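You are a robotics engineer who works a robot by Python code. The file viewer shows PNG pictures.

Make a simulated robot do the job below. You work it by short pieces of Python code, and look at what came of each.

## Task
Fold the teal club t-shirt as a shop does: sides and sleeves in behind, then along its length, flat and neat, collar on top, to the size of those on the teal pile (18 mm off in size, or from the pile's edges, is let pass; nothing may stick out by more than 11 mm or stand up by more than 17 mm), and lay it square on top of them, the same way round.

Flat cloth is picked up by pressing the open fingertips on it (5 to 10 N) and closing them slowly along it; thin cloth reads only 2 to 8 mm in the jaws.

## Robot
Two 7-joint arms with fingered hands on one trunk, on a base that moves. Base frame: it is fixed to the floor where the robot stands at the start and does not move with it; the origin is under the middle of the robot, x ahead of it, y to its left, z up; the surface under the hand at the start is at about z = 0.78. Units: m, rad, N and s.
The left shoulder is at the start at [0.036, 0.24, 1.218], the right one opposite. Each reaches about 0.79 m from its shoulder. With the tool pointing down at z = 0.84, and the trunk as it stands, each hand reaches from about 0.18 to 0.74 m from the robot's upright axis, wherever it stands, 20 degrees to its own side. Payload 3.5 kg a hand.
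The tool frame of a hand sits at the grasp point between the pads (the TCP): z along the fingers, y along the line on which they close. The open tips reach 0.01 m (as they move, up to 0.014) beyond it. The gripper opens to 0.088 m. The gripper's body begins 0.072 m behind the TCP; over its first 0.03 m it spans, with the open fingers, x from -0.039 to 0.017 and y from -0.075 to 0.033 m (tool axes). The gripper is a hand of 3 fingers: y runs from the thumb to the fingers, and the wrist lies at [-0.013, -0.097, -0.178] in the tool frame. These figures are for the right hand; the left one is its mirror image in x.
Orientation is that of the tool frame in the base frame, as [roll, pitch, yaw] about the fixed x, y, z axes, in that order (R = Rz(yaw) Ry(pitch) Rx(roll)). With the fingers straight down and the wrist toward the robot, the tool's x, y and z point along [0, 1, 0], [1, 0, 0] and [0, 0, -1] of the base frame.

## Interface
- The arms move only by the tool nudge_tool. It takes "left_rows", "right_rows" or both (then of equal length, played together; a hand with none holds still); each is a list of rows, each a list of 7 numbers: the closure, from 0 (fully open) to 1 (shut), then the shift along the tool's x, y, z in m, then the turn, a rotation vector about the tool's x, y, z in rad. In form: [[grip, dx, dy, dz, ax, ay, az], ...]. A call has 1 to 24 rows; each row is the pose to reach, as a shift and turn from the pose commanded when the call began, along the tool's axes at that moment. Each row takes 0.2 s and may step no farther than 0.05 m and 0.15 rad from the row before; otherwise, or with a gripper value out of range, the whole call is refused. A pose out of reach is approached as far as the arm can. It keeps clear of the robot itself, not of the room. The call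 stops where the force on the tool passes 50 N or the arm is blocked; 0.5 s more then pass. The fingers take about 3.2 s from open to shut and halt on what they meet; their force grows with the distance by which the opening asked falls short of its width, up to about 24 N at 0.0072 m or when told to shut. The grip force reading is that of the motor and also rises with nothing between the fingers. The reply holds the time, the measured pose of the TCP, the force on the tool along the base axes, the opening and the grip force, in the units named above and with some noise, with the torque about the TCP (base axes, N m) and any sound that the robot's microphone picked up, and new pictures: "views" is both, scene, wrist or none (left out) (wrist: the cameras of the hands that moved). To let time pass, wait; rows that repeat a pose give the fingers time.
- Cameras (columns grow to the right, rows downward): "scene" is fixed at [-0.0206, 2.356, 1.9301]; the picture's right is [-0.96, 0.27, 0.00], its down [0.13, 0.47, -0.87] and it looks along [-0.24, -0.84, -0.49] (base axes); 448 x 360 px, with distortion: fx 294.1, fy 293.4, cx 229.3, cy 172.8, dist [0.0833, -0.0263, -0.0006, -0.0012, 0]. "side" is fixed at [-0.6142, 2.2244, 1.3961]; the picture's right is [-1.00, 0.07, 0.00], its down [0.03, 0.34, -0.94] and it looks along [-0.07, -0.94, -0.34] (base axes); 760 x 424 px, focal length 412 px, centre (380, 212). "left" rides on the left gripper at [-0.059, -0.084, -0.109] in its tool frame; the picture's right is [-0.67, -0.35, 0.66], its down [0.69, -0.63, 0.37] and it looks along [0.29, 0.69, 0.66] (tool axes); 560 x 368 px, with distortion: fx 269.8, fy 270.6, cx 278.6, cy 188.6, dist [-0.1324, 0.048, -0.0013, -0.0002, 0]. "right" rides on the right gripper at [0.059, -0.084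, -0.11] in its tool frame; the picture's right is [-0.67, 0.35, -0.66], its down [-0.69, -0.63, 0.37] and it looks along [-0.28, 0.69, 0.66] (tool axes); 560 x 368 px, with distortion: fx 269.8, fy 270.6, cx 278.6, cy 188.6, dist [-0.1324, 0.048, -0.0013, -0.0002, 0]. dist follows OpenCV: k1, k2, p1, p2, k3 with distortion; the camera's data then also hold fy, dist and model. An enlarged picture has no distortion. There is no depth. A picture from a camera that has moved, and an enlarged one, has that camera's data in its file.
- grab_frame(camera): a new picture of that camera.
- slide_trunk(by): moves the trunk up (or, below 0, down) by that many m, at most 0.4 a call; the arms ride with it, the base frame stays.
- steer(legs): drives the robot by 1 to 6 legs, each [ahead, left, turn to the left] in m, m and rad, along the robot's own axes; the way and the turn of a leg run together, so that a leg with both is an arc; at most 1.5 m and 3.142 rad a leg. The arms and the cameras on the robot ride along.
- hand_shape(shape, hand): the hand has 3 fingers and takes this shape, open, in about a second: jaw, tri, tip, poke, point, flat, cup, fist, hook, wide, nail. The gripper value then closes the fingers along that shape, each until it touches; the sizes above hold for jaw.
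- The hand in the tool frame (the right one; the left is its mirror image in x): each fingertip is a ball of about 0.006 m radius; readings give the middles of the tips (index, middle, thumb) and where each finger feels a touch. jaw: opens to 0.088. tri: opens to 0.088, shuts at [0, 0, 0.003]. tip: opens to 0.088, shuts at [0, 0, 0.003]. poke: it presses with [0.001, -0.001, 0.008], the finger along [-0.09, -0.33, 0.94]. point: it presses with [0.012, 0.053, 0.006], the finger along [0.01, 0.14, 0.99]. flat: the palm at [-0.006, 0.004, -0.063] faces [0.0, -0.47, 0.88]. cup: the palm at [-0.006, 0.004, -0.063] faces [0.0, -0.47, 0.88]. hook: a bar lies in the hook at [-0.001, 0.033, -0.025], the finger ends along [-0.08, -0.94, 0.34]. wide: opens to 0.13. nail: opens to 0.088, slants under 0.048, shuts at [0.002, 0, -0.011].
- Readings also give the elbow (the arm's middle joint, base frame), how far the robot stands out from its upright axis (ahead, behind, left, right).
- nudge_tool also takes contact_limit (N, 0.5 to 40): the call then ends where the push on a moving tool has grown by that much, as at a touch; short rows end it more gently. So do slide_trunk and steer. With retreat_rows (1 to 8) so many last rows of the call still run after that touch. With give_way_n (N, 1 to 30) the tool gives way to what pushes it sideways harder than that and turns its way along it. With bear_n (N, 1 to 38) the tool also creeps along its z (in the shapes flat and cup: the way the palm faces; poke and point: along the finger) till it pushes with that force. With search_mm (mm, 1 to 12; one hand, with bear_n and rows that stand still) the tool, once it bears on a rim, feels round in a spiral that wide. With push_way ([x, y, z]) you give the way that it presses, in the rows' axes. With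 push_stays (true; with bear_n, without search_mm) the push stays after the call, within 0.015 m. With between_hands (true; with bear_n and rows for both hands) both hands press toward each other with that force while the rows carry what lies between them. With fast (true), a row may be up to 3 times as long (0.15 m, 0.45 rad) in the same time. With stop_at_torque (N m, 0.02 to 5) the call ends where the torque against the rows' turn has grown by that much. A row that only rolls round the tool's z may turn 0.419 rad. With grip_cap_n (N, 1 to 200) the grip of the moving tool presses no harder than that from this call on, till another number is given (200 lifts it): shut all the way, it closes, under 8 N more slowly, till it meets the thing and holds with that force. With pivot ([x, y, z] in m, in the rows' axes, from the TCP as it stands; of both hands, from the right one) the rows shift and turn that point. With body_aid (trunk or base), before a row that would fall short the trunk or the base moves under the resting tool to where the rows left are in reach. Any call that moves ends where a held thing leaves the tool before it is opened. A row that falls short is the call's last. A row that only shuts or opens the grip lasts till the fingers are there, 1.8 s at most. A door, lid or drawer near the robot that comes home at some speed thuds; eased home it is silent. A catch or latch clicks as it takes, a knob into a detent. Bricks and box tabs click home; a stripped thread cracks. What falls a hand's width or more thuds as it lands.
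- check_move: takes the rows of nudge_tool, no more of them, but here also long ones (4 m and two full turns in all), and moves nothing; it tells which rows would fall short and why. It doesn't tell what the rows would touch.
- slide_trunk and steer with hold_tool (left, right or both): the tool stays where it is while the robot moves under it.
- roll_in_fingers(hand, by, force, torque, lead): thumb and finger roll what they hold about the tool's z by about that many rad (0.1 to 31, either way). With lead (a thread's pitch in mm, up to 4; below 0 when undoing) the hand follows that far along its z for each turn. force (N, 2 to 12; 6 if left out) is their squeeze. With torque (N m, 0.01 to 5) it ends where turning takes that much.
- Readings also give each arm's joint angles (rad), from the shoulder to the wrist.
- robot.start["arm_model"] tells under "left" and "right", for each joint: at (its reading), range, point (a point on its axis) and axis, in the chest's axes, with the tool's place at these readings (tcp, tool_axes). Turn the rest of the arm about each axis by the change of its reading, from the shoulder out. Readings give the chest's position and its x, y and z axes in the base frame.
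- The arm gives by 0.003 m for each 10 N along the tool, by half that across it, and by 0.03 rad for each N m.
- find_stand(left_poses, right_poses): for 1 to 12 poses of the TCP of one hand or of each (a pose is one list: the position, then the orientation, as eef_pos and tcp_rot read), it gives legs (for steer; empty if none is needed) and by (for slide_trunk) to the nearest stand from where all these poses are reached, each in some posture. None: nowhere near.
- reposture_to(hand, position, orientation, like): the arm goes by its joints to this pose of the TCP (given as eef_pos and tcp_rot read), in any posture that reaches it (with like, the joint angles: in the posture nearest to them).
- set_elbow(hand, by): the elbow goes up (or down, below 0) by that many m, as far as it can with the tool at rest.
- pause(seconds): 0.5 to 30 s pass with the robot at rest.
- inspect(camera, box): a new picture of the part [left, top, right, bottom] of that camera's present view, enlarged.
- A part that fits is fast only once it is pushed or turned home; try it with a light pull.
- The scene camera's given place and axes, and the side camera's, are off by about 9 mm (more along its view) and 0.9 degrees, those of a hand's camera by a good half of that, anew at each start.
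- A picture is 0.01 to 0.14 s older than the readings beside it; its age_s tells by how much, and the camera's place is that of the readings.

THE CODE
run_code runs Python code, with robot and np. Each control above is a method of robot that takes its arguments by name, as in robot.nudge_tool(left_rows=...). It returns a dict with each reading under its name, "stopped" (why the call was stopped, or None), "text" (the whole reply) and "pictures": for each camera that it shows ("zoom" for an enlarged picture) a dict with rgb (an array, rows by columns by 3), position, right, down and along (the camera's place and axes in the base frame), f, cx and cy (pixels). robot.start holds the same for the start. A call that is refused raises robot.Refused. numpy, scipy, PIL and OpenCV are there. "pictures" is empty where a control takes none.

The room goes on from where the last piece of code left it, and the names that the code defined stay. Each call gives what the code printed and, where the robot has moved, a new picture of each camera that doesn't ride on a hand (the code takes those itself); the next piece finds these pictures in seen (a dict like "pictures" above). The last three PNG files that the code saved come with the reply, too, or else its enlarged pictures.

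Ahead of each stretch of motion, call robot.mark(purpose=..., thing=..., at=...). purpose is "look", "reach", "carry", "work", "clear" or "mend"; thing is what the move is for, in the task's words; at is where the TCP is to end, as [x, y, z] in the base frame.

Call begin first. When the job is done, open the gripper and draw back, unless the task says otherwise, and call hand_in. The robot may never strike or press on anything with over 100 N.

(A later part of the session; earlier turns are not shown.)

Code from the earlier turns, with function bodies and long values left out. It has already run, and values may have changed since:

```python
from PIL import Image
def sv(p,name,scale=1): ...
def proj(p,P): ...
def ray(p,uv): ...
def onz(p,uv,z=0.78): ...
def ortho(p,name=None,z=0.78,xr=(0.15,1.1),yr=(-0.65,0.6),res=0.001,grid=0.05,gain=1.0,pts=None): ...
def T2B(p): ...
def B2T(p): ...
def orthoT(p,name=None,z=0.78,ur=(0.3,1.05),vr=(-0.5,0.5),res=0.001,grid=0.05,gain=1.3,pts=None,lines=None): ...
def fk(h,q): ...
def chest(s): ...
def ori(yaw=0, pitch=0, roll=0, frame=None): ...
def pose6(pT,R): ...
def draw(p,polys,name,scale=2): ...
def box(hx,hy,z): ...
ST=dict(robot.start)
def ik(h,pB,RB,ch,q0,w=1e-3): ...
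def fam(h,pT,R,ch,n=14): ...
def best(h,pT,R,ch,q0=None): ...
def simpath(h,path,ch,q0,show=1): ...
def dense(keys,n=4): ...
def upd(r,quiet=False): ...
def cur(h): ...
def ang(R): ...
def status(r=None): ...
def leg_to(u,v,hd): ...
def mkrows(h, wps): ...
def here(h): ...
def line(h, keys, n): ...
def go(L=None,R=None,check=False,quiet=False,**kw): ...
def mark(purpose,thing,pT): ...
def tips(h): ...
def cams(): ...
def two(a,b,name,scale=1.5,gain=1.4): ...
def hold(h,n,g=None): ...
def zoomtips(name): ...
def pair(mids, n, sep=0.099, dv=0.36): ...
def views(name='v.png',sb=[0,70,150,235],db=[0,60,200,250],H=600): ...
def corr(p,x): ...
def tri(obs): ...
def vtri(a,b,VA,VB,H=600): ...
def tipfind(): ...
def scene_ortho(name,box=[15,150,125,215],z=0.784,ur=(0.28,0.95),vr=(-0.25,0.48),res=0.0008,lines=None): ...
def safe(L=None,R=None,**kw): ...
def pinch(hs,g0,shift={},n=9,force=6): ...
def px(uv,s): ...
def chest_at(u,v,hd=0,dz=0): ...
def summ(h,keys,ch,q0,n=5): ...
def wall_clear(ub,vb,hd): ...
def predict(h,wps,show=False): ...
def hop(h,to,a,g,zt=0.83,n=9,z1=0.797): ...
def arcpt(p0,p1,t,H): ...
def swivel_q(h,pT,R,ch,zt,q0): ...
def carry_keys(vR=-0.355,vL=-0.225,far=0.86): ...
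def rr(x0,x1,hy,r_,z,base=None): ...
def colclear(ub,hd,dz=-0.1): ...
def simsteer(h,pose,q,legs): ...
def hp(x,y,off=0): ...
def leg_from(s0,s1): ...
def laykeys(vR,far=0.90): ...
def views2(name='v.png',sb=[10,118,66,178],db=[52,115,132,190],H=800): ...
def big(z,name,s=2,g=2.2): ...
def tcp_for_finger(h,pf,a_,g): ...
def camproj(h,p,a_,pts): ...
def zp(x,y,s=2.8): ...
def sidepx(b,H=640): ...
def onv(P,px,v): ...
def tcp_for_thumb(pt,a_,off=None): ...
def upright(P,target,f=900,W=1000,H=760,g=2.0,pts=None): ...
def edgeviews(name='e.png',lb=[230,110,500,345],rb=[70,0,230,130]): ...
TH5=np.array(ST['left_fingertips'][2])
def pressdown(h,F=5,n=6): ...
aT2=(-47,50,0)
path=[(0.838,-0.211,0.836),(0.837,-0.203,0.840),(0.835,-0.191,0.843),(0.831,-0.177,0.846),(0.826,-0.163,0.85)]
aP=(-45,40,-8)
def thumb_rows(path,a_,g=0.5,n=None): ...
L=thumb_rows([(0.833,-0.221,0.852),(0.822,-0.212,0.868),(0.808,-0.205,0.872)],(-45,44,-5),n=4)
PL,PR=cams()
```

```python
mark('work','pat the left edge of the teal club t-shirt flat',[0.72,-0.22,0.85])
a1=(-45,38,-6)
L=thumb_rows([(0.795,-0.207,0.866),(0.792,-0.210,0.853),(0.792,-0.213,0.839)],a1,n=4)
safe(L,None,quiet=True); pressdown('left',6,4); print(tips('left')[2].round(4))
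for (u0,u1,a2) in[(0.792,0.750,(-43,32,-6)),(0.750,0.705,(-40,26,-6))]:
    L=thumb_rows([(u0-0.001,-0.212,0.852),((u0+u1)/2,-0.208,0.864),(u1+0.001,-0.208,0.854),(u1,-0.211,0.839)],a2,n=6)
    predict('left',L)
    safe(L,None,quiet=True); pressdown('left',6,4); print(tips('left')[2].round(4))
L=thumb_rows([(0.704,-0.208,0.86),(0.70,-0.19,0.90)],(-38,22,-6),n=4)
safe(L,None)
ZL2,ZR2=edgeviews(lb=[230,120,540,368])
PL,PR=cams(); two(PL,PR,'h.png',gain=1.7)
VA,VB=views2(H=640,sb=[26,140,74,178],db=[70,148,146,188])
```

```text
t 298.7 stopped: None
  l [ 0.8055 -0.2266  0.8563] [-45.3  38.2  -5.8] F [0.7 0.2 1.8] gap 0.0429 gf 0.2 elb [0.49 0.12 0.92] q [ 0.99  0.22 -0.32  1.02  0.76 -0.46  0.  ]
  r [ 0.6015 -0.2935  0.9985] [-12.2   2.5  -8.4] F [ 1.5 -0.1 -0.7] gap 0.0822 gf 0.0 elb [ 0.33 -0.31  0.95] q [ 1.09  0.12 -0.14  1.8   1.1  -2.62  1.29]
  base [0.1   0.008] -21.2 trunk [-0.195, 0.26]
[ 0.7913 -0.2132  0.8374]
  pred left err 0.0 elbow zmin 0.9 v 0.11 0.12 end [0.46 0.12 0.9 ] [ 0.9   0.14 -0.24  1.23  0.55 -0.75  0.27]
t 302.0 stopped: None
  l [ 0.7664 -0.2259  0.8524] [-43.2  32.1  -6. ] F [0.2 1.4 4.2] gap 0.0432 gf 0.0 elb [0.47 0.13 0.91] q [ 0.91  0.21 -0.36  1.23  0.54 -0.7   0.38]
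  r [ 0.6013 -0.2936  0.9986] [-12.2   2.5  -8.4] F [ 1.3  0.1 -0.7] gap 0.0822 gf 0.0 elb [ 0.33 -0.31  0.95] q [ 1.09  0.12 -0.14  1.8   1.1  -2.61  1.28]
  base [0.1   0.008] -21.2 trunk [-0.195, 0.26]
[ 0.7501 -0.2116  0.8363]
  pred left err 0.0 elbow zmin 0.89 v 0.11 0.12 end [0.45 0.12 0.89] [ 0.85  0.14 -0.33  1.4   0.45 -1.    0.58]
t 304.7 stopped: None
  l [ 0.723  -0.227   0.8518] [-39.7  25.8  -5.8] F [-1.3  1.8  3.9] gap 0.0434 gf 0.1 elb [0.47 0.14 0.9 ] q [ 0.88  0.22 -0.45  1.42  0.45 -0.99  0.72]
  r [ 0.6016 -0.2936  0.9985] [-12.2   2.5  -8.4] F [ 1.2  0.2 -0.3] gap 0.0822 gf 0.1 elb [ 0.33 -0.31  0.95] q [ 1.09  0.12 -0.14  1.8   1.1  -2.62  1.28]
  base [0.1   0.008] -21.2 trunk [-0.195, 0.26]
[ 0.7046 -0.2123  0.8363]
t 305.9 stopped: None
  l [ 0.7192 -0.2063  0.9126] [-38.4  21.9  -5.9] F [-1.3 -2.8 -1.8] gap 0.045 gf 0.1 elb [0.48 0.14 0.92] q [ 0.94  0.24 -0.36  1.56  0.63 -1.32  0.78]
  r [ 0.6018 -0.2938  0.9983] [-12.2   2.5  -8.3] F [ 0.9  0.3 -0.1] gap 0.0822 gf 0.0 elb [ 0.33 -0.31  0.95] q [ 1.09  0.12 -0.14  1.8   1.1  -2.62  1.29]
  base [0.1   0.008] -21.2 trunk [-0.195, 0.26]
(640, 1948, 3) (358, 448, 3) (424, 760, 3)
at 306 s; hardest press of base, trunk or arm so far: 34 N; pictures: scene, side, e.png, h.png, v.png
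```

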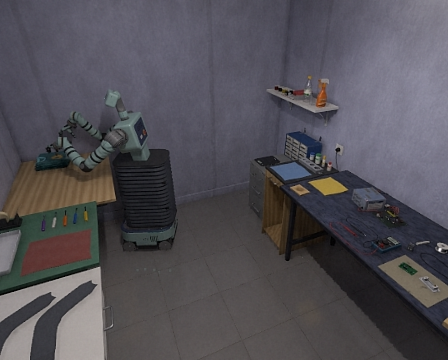

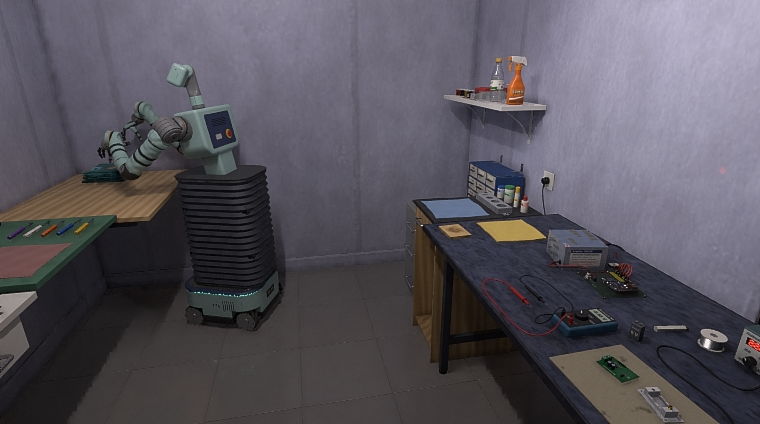

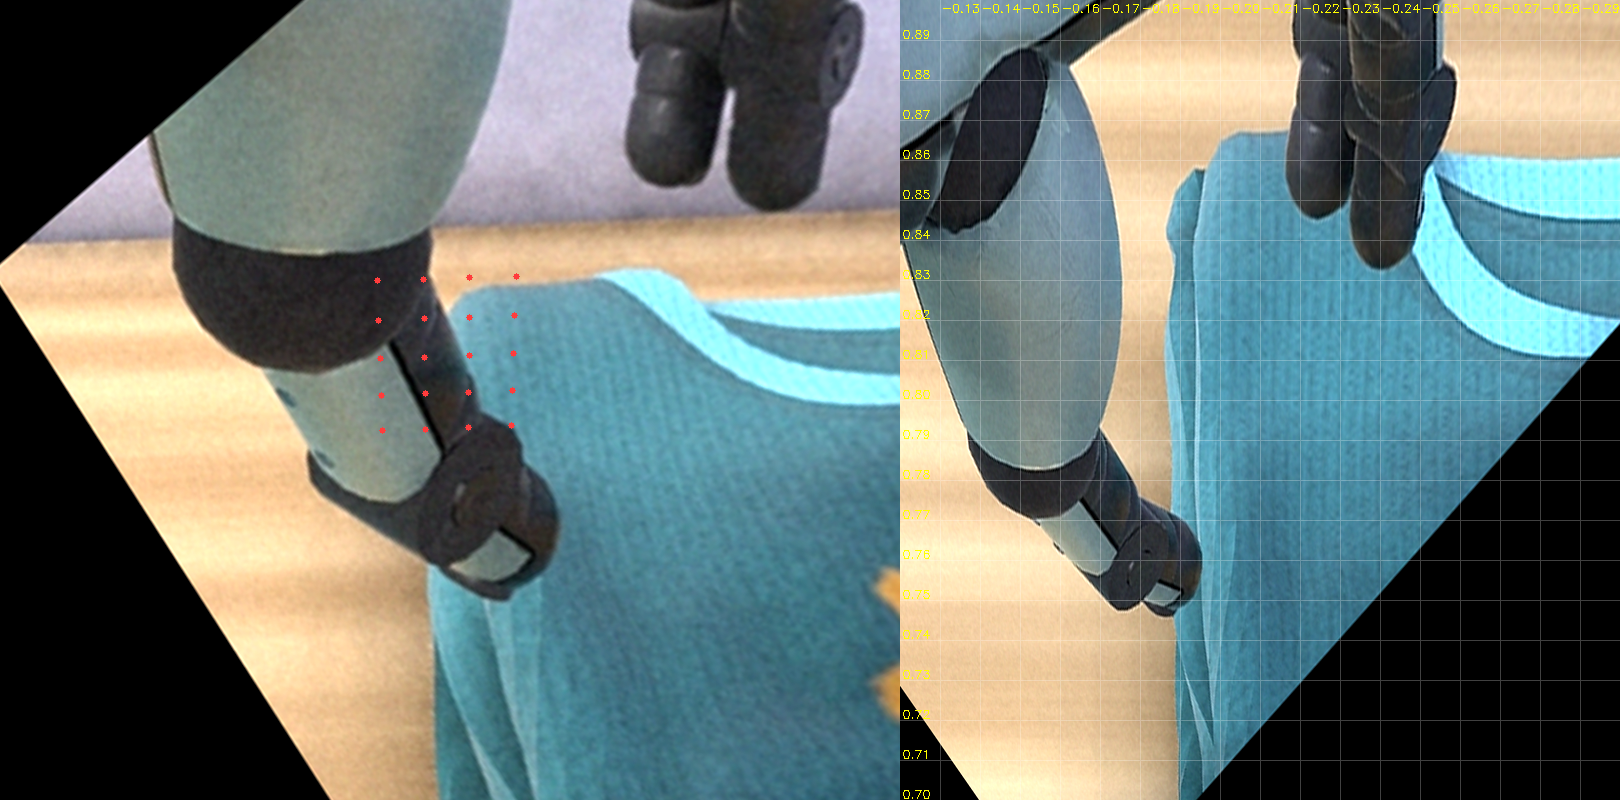

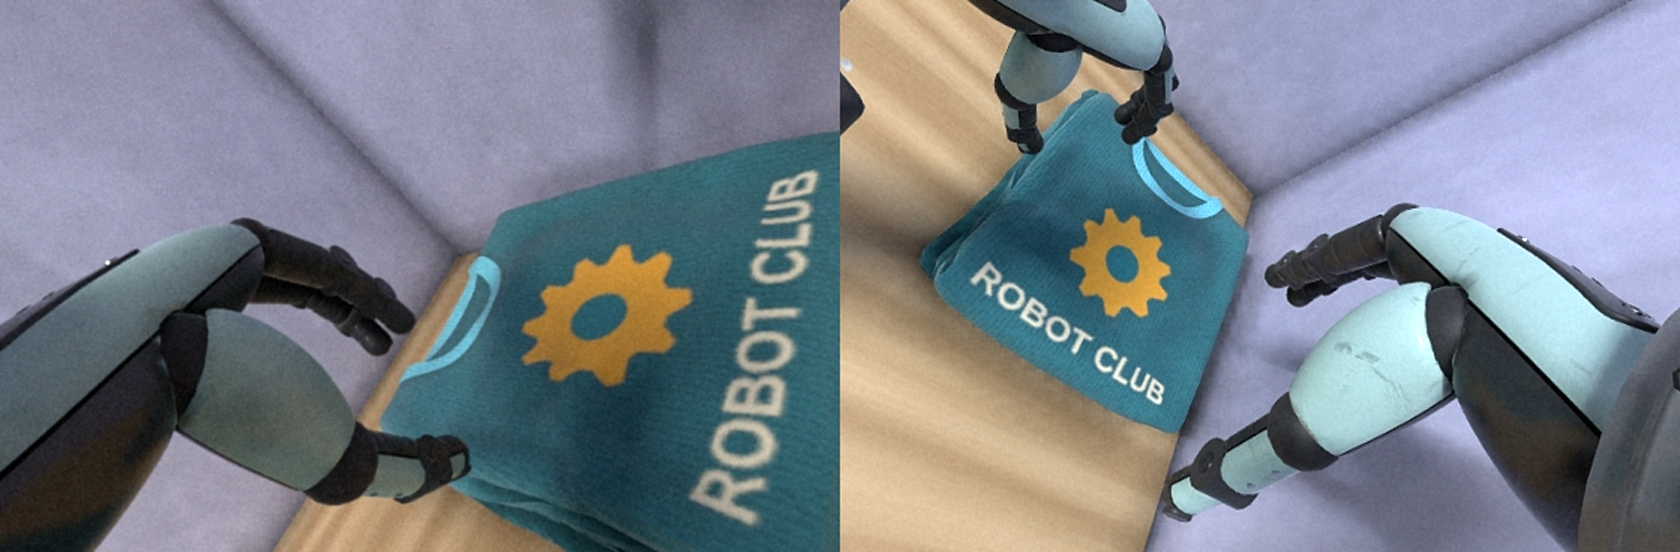

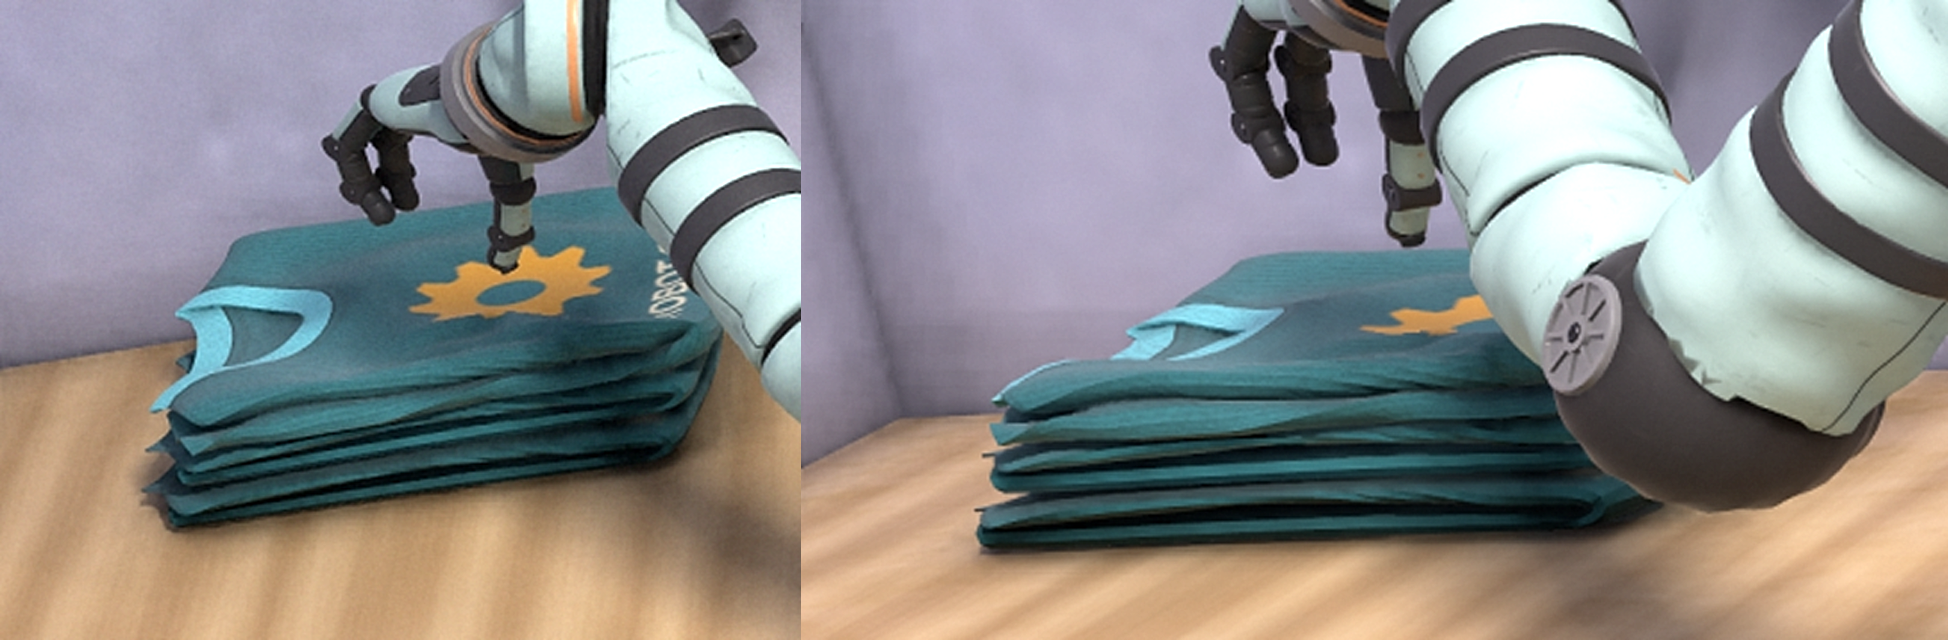

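```python
tL=([0.68,-0.07,0.99],(-27,-4,-12))
L=line('left',[(0.2,[0.70,-0.14,0.965],(-33,10,-9)),(0,)+tL],6)
predict('left',L)
mark('clear','teal club t-shirt on the pile',tL[0])
safe(L,None)
def topviews(name='o2.png',z=0.84,lb=[255,20,555,240],rb=[35,40,295,300]):
    ZL=robot.inspect(camera='left',box=lb)['pictures']['zoom']; ZR=robot.inspect(camera='right',box=rb)['pictures']['zoom']
    A=orthoT(ZL,None,z=z,ur=(0.58,0.92),vr=(-0.45,-0.13),res=0.00035,grid=0.02,gain=1.8)
    B=orthoT(ZR,None,z=z,ur=(0.58,0.92),vr=(-0.45,-0.13),res=0.00035,grid=0.02,gain=1.8)
    Image.fromarray(np.concatenate([A,B],1)).save(name); print(B2T(ZL['position']).round(3),B2T(ZR['position']).round(3)); return ZL,ZR
ZL3,ZR3=topviews()
VA,VB=views2(H=640,sb=[30,143,78,178],db=[76,150,152,188])
```

```text
pred left err 0.0 elbow zmin 0.92 v 0.14 0.17 end [0.52 0.17 0.96] [ 1.03  0.42 -0.11  1.8   1.53 -2.42  1.5 ]
t 307.7 stopped: None
  l [ 0.6807 -0.0698  0.9894] [-26.9  -3.7 -12.2] F [ 0.6 -2.4 -1.7] gap 0.0845 gf 0.0 elb [0.51 0.16 0.95] q [ 1.02  0.36 -0.06  1.82  1.52 -2.49  1.51]
  r [ 0.602  -0.2936  0.9983] [-12.2   2.5  -8.3] F [ 1.1 -0.1 -0.1] gap 0.0822 gf 0.0 elb [ 0.33 -0.31  0.95] q [ 1.09  0.12 -0.14  1.8   1.1  -2.62  1.29]
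  base [0.1   0.008] -21.2 trunk [-0.195, 0.26]
[ 0.597 -0.067  1.115] [ 0.531 -0.203  1.094]
(640, 1948, 3) (358, 448, 3) (424, 760, 3)
at 308 s; hardest press of base, trunk or arm so far: 34 N; pictures: scene, side, o2.png, v.png
```

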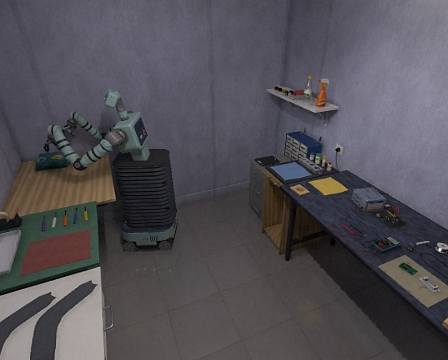

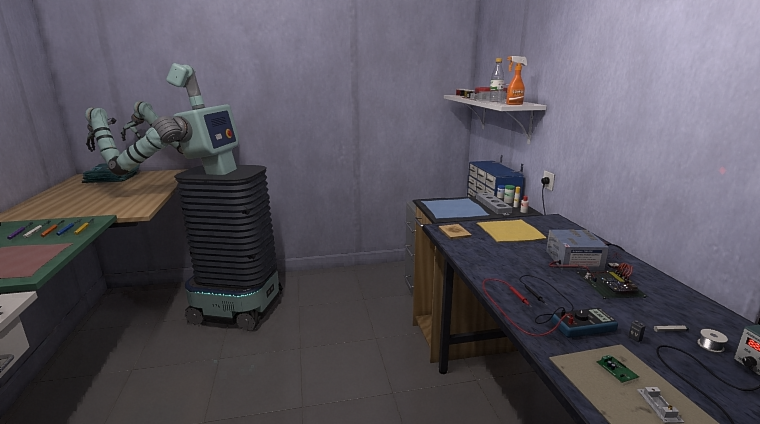

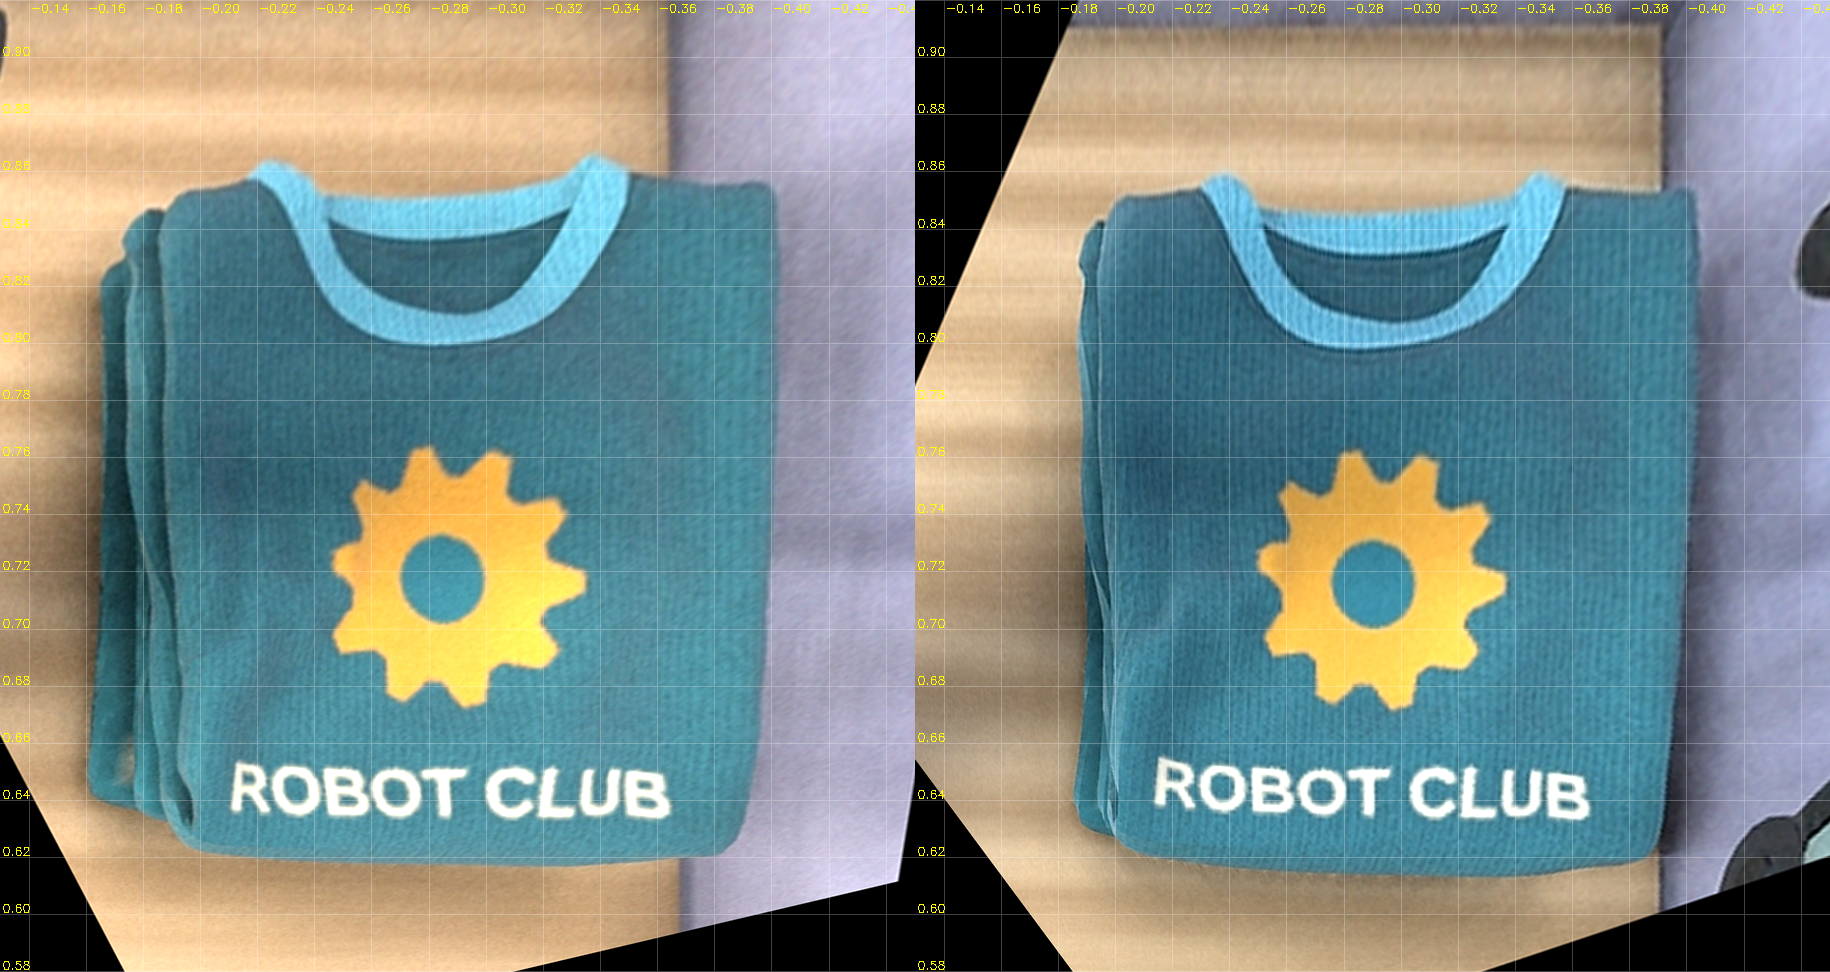

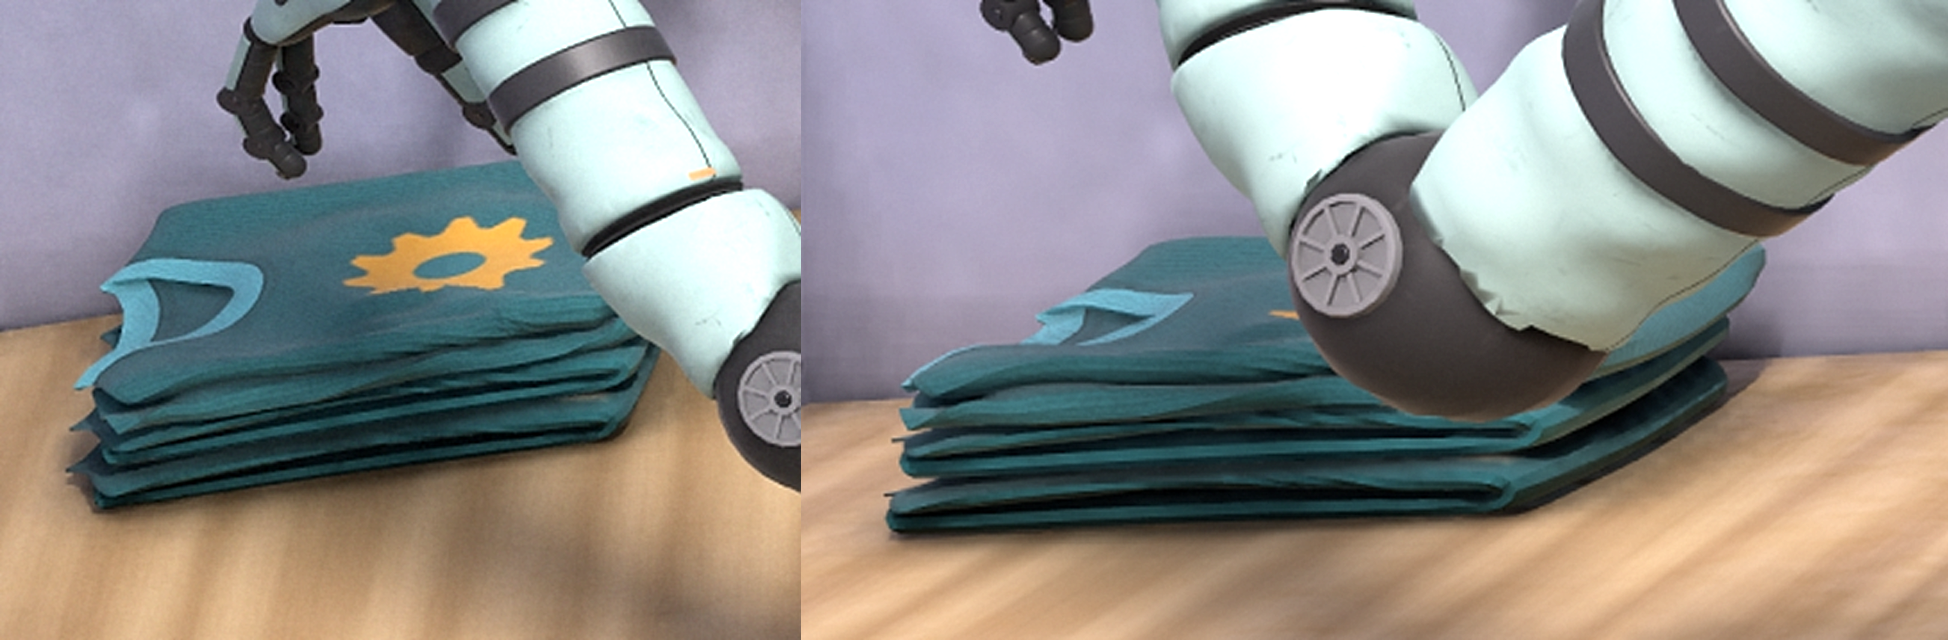

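```python
status()
topviews()
```

```text
t 307.7 stopped: None
  l [ 0.6807 -0.0698  0.9894] [-26.9  -3.7 -12.2] F [ 0.6 -2.4 -1.7] gap 0.0845 gf 0.0 elb [0.51 0.16 0.95] q [ 1.02  0.36 -0.06  1.82  1.52 -2.49  1.51]
  r [ 0.602  -0.2936  0.9983] [-12.2   2.5  -8.3] F [ 1.1 -0.1 -0.1] gap 0.0822 gf 0.0 elb [ 0.33 -0.31  0.95] q [ 1.09  0.12 -0.14  1.8   1.1  -2.62  1.29]
  base [0.1   0.008] -21.2 trunk [-0.195, 0.26]
[ 0.597 -0.067  1.115] [ 0.531 -0.203  1.094]
at 308 s; hardest press of base, trunk or arm so far: 34 N; pictures: o2.png
```

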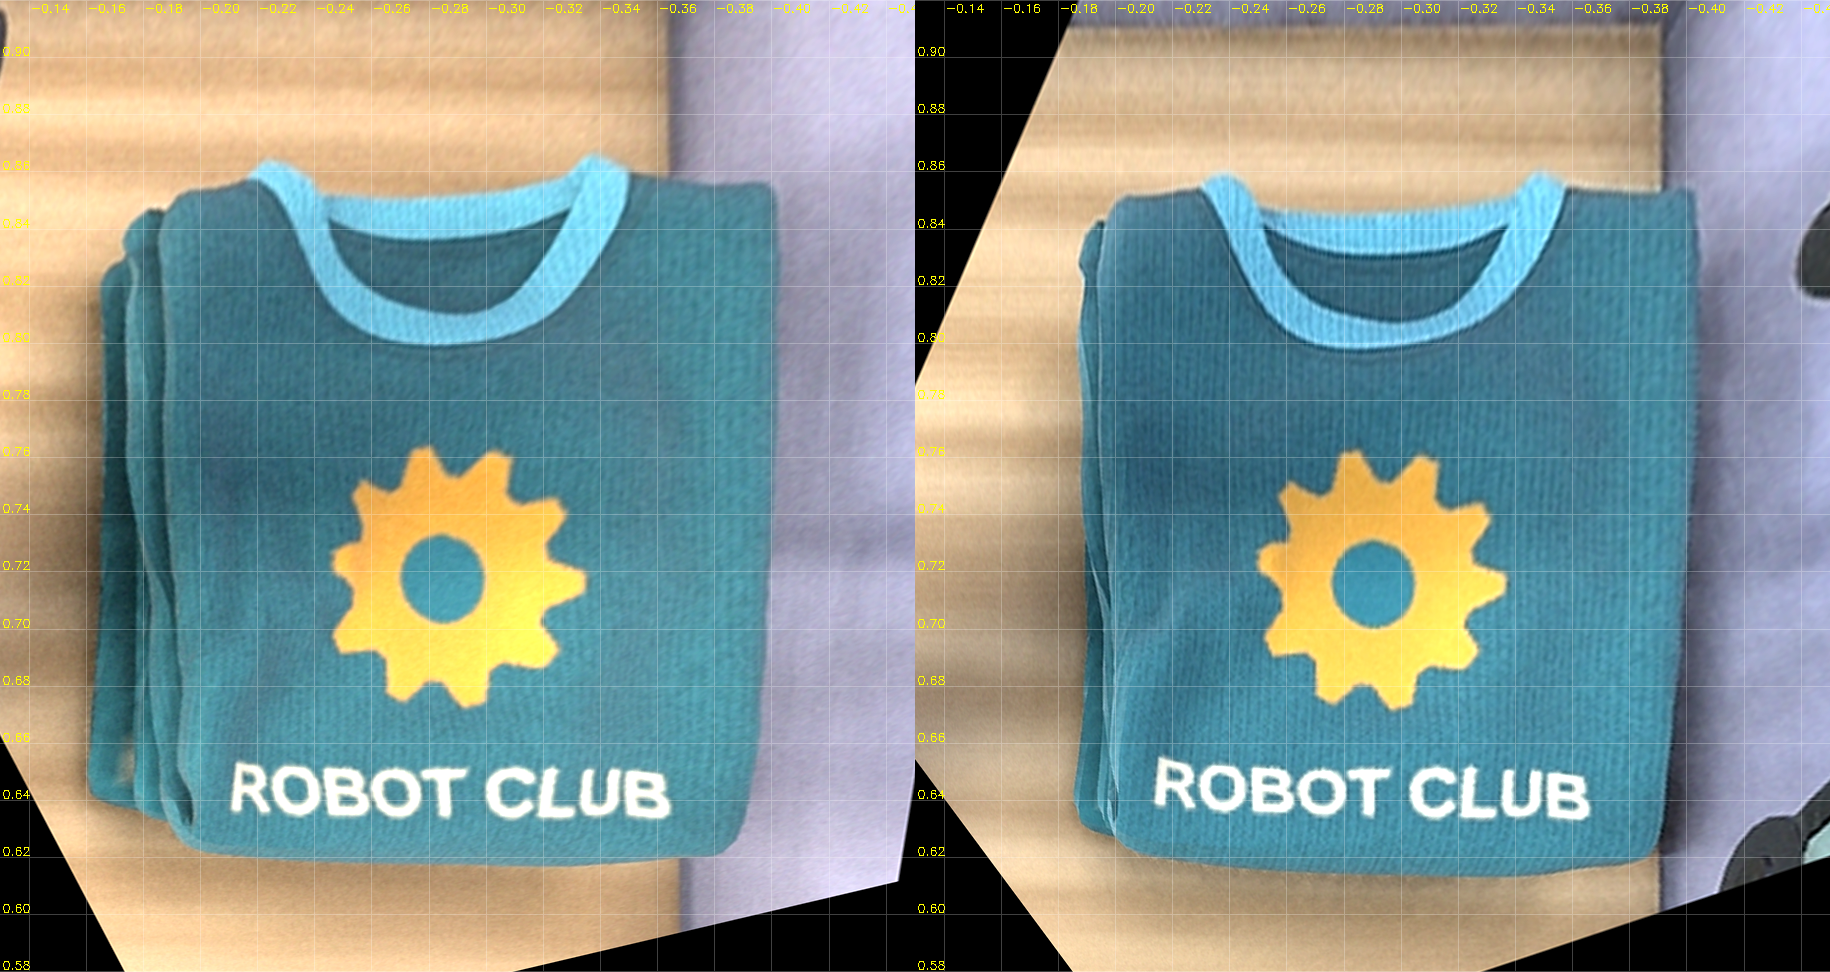

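```python
VA,VB=views2(H=640,sb=[30,143,78,178],db=[76,150,152,188])
ZL=robot.inspect(camera='left',box=[255,20,555,240])['pictures']['zoom']; ZR=robot.inspect(camera='right',box=[35,40,295,300])['pictures']['zoom']
print(ZL['rgb'].shape,ZR['rgb'].shape)
Image.fromarray(np.clip(ZL['rgb']*1.7,0,255).astype(np.uint8)).save('zl.png'); Image.fromarray(np.clip(ZR['rgb']*1.7,0,255).astype(np.uint8)).save('zr.png')
```

```text
(640, 1948, 3) (358, 448, 3) (424, 760, 3)
(369, 560, 3) (369, 560, 3)
at 308 s; hardest press of base, trunk or arm so far: 34 N; pictures: v.png, zl.png, zr.png
```

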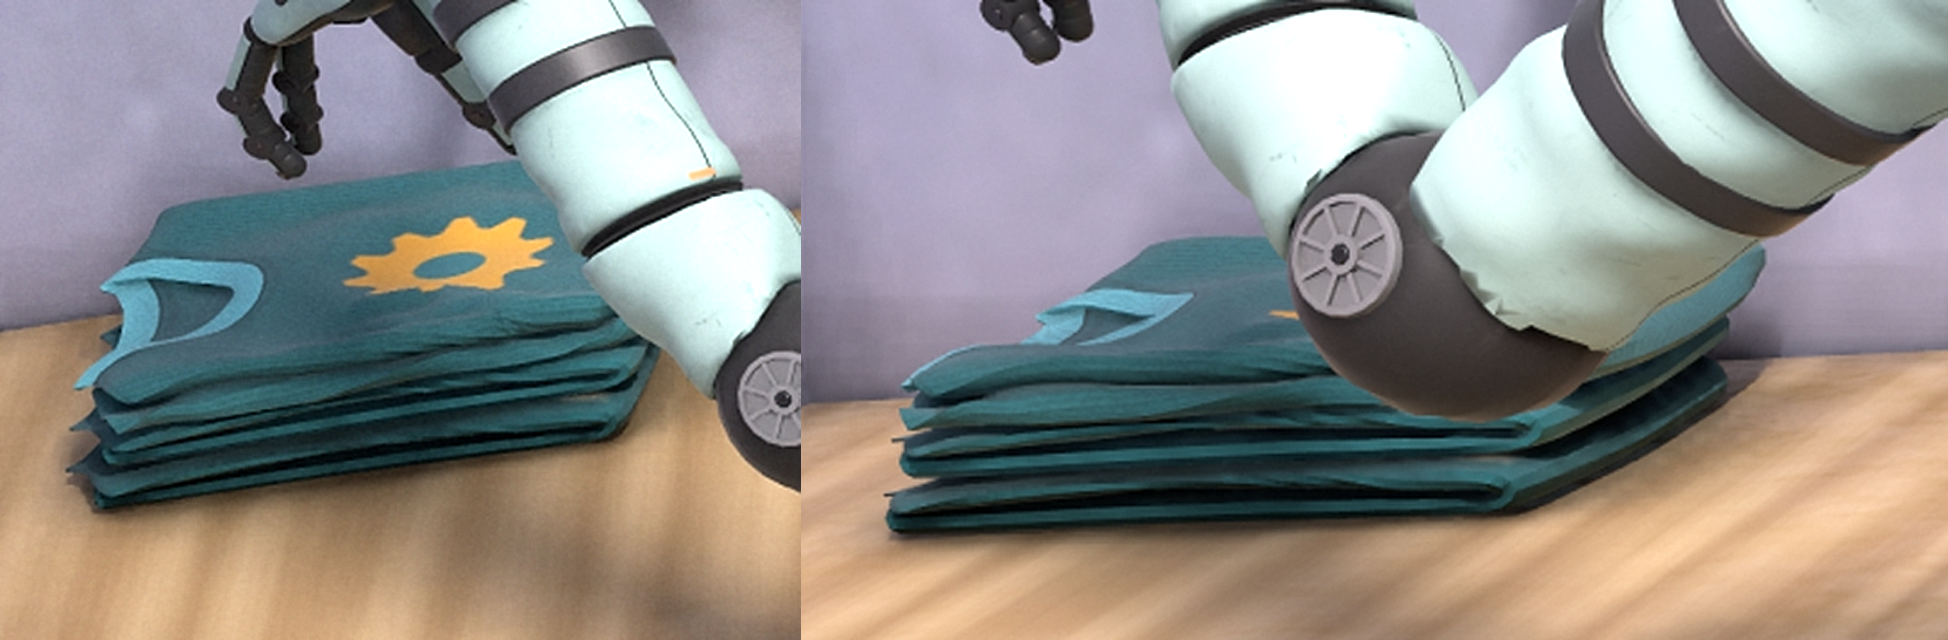

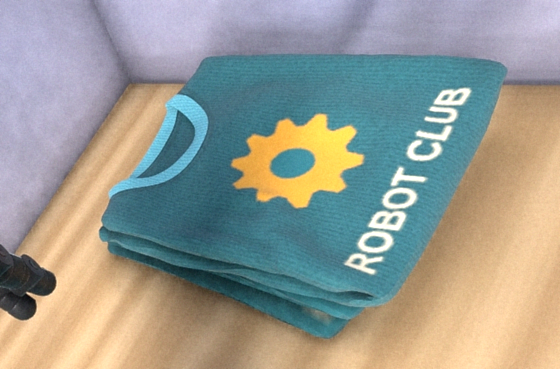

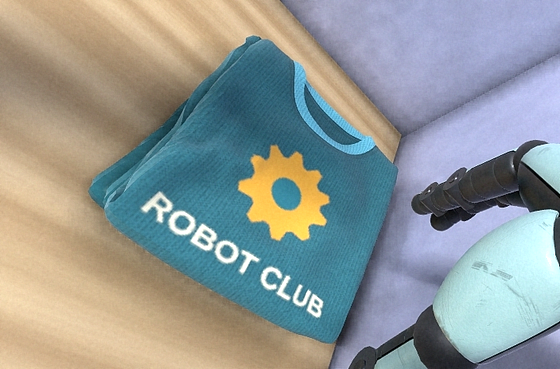

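```python
ZL0=robot.inspect(camera='left',box=[255,20,555,240])['pictures']['zoom']
THR=np.array([0,-0.029,0.004])
aR=(-8,35,-8)
def rth(p): return tcp_for_thumb(p,aR,THR)
W=line('right',[(0.35,rth((0.76,-0.287,0.93)),(-9,25,-8)),(0.5,rth((0.795,-0.285,0.865)),aR),(0.5,rth((0.795,-0.285,0.850)),aR)],12)
predict('right',W); go(R=W,check=True)
for w in W: print(np.round(w[0],2),w[1].round(3),w[2].round(1))
```

```text
pred right err 0.0 elbow zmin 0.96 v -0.35 -0.31 end [ 0.36 -0.31  0.98] [ 1.25  0.16 -0.68  0.77 -0.07 -0.7   1.17]
every row is in reach
right fingertips at the last pose, as now bent (base frame): [[0.886, -0.183, 0.894], [0.888, -0.197, 0.897], [0.806, -0.187, 0.841]]
0.04 [ 0.631 -0.293  0.997] [-11.7   5.1  -8.3]
0.08 [ 0.658 -0.293  0.995] [-11.3   7.7  -8.2]
0.13 [ 0.684 -0.292  0.99 ] [-10.9  10.4  -8.1]
0.17 [ 0.707 -0.292  0.985] [-10.5  13.2  -8.1]
0.21 [ 0.728 -0.291  0.978] [-10.1  16.   -8.1]
0.26 [ 0.747 -0.291  0.97 ] [-9.7 18.8 -8. ]
0.3 [ 0.765 -0.29   0.961] [-9.4 21.7 -8. ]
0.34 [ 0.78  -0.29   0.951] [-9.  24.7 -8. ]
0.4 [ 0.794 -0.289  0.937] [-8.7 28.2 -8. ]
0.46 [ 0.808 -0.288  0.916] [-8.3 32.2 -8. ]
0.5 [ 0.816 -0.287  0.893] [-8.  34.8 -8. ]
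0.5 [ 0.816 -0.287  0.87 ] [-8. 35. -8.]
at 308 s; hardest press of base, trunk or arm so far: 34 N; pictures: scene, side, 649_zoom.png
```

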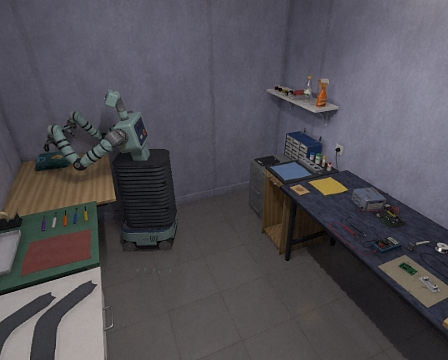

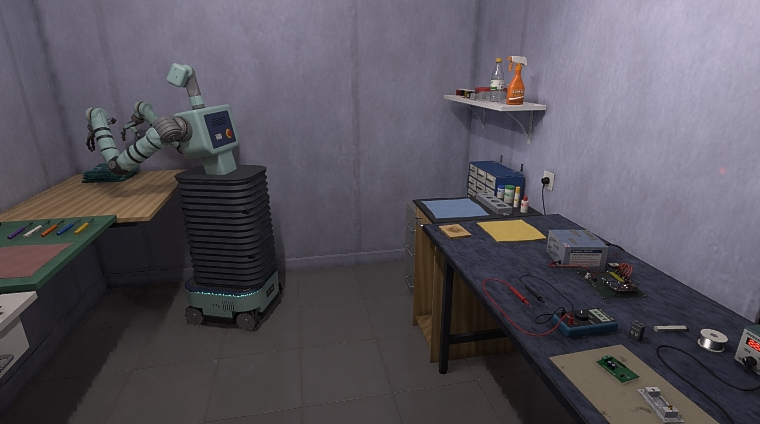

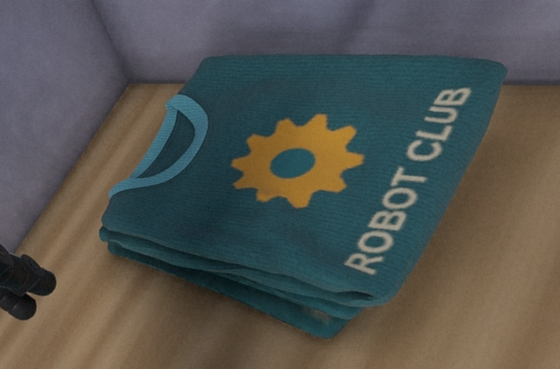

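```python
mark('reach','teal club t-shirt',rth((0.795,-0.285,0.838)))
safe(R=W)
print(np.round(tips('right'),4))
ZL1=robot.inspect(camera='left',box=[255,20,555,240])['pictures']['zoom']
two(ZL0,ZL1,'a.png',scale=1.7,gain=1.7)
```

```text
t 311.0 stopped: None
  l [ 0.6807 -0.0698  0.9892] [-26.9  -3.7 -12.2] F [ 0.4 -2.1 -2.1] gap 0.0856 gf 0.1 elb [0.51 0.16 0.95] q [ 1.02  0.36 -0.06  1.82  1.52 -2.5   1.51]
  r [ 0.8164 -0.2888  0.8705] [-8.2 35.  -8.1] F [ 3.  -1.4  1.1] gap 0.0438 gf 0.1 elb [ 0.35 -0.31  0.98] q [ 1.24  0.18 -0.68  0.81 -0.05 -0.72  1.16]
  base [0.1   0.008] -21.2 trunk [-0.195, 0.26]
[[ 0.8431 -0.2884  0.8824]
 [ 0.8383 -0.3018  0.8846]
 [ 0.7942 -0.2862  0.8513]]
at 311 s; hardest press of base, trunk or arm so far: 34 N; pictures: scene, side, a.png
```

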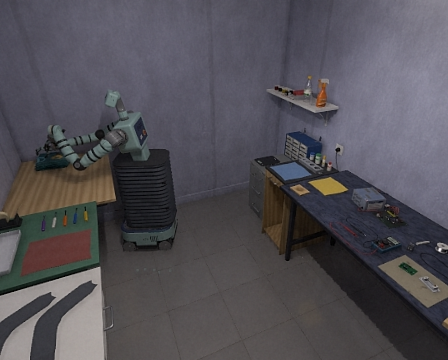

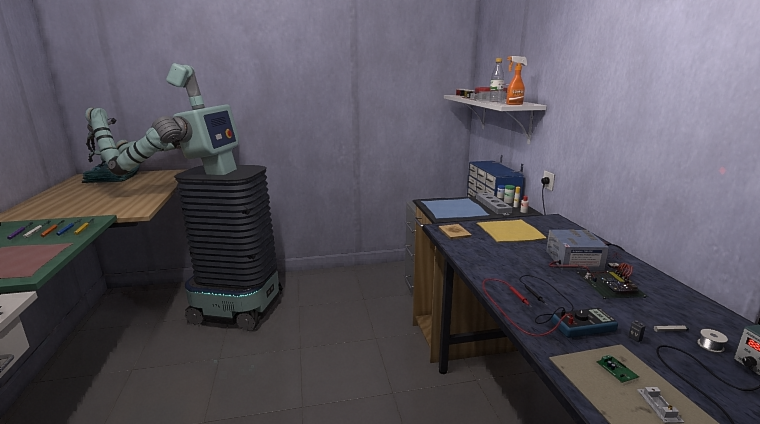

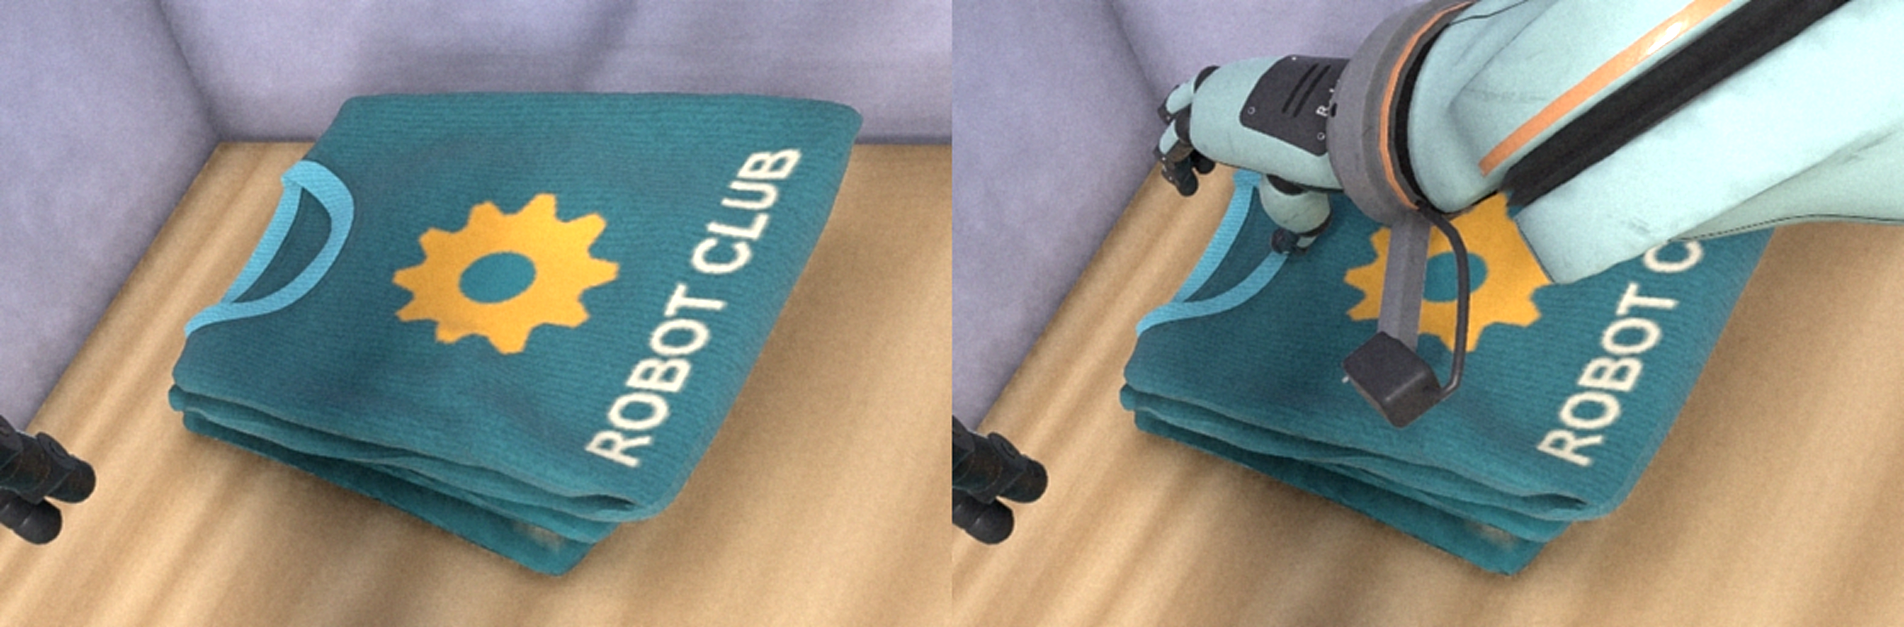

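```python
def rortho(z=0.836):
    Z=robot.inspect(camera='right',box=[0,0,560,368])['pictures']['zoom']
    return orthoT(Z,None,z=z,ur=(0.74,0.92),vr=(-0.44,-0.16),res=0.0003,grid=0.02,gain=1.8)
O0=rortho()
mark('work','teal club t-shirt',rth((0.795,-0.278,0.837)))
p0,a0=here('right')
W=line('right',[(0.5,p0+np.array([0,0,-0.0138]),a0)],3); W+= [W[-1]]*2
safe(R=W)
print(np.round(tips('right'),4)); print(ST['text'][-700:])
O1=rortho()
Image.fromarray(np.concatenate([O0,O1],1)).save('a.png')
```

```text
t 312.2 stopped: None
  l [ 0.6807 -0.0698  0.9892] [-26.9  -3.7 -12.2] F [ 0.5 -2.1 -2.1] gap 0.0856 gf 0.1 elb [0.51 0.16 0.95] q [ 1.02  0.36 -0.06  1.82  1.52 -2.5   1.51]
  r [ 0.8168 -0.2889  0.8563] [-8.1 35.  -8.1] F [ 2.9 -2.5  2.1] gap 0.0437 gf 0.0 elb [ 0.35 -0.31  0.98] q [ 1.23  0.16 -0.68  0.76 -0.11 -0.68  1.19]
  base [0.1   0.008] -21.2 trunk [-0.195, 0.26]
[[ 0.8435 -0.2884  0.8682]
 [ 0.8387 -0.3018  0.8704]
 [ 0.7946 -0.2863  0.8371]]
05, 1.94]
right_torque: [0.26, 0.41, 0.0]
right_finger_gap: 0.0437
right_finger_force: 0.0
right_shape: jaw
right_fingertips: [[0.005, 0.0284, 0.0047], [-0.0093, 0.0274, 0.0033], [-0.0001, -0.0293, 0.003]]
right_joint angles: [1.234, 0.155, -0.681, 0.759, -0.11, -0.679, 1.192]
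right_elbow: [0.389, -0.26, 0.979]
right joints allow a turn about the tool's z of: [0.524, -0.524]
trunk travel left (down, up): [-0.195, 0.26]
robot x, y, heading: [0.0987, 0.0201, -0.248]
stands out: [0.81, 0.26, 0.35, 0.3]
chest position: [0.1278, 0.0138, 1.116]
chest axes: [[0.953, -0.242, -0.182], [0.246, 0.9693, -0.0005], [0.1766, -0.0443, 0.9833]]
hardest press of base, trunk or arm so far: 34 N
stops so far: 1
at 312 s; hardest press of base, trunk or arm so far: 34 N; pictures: scene, side, a.png
```

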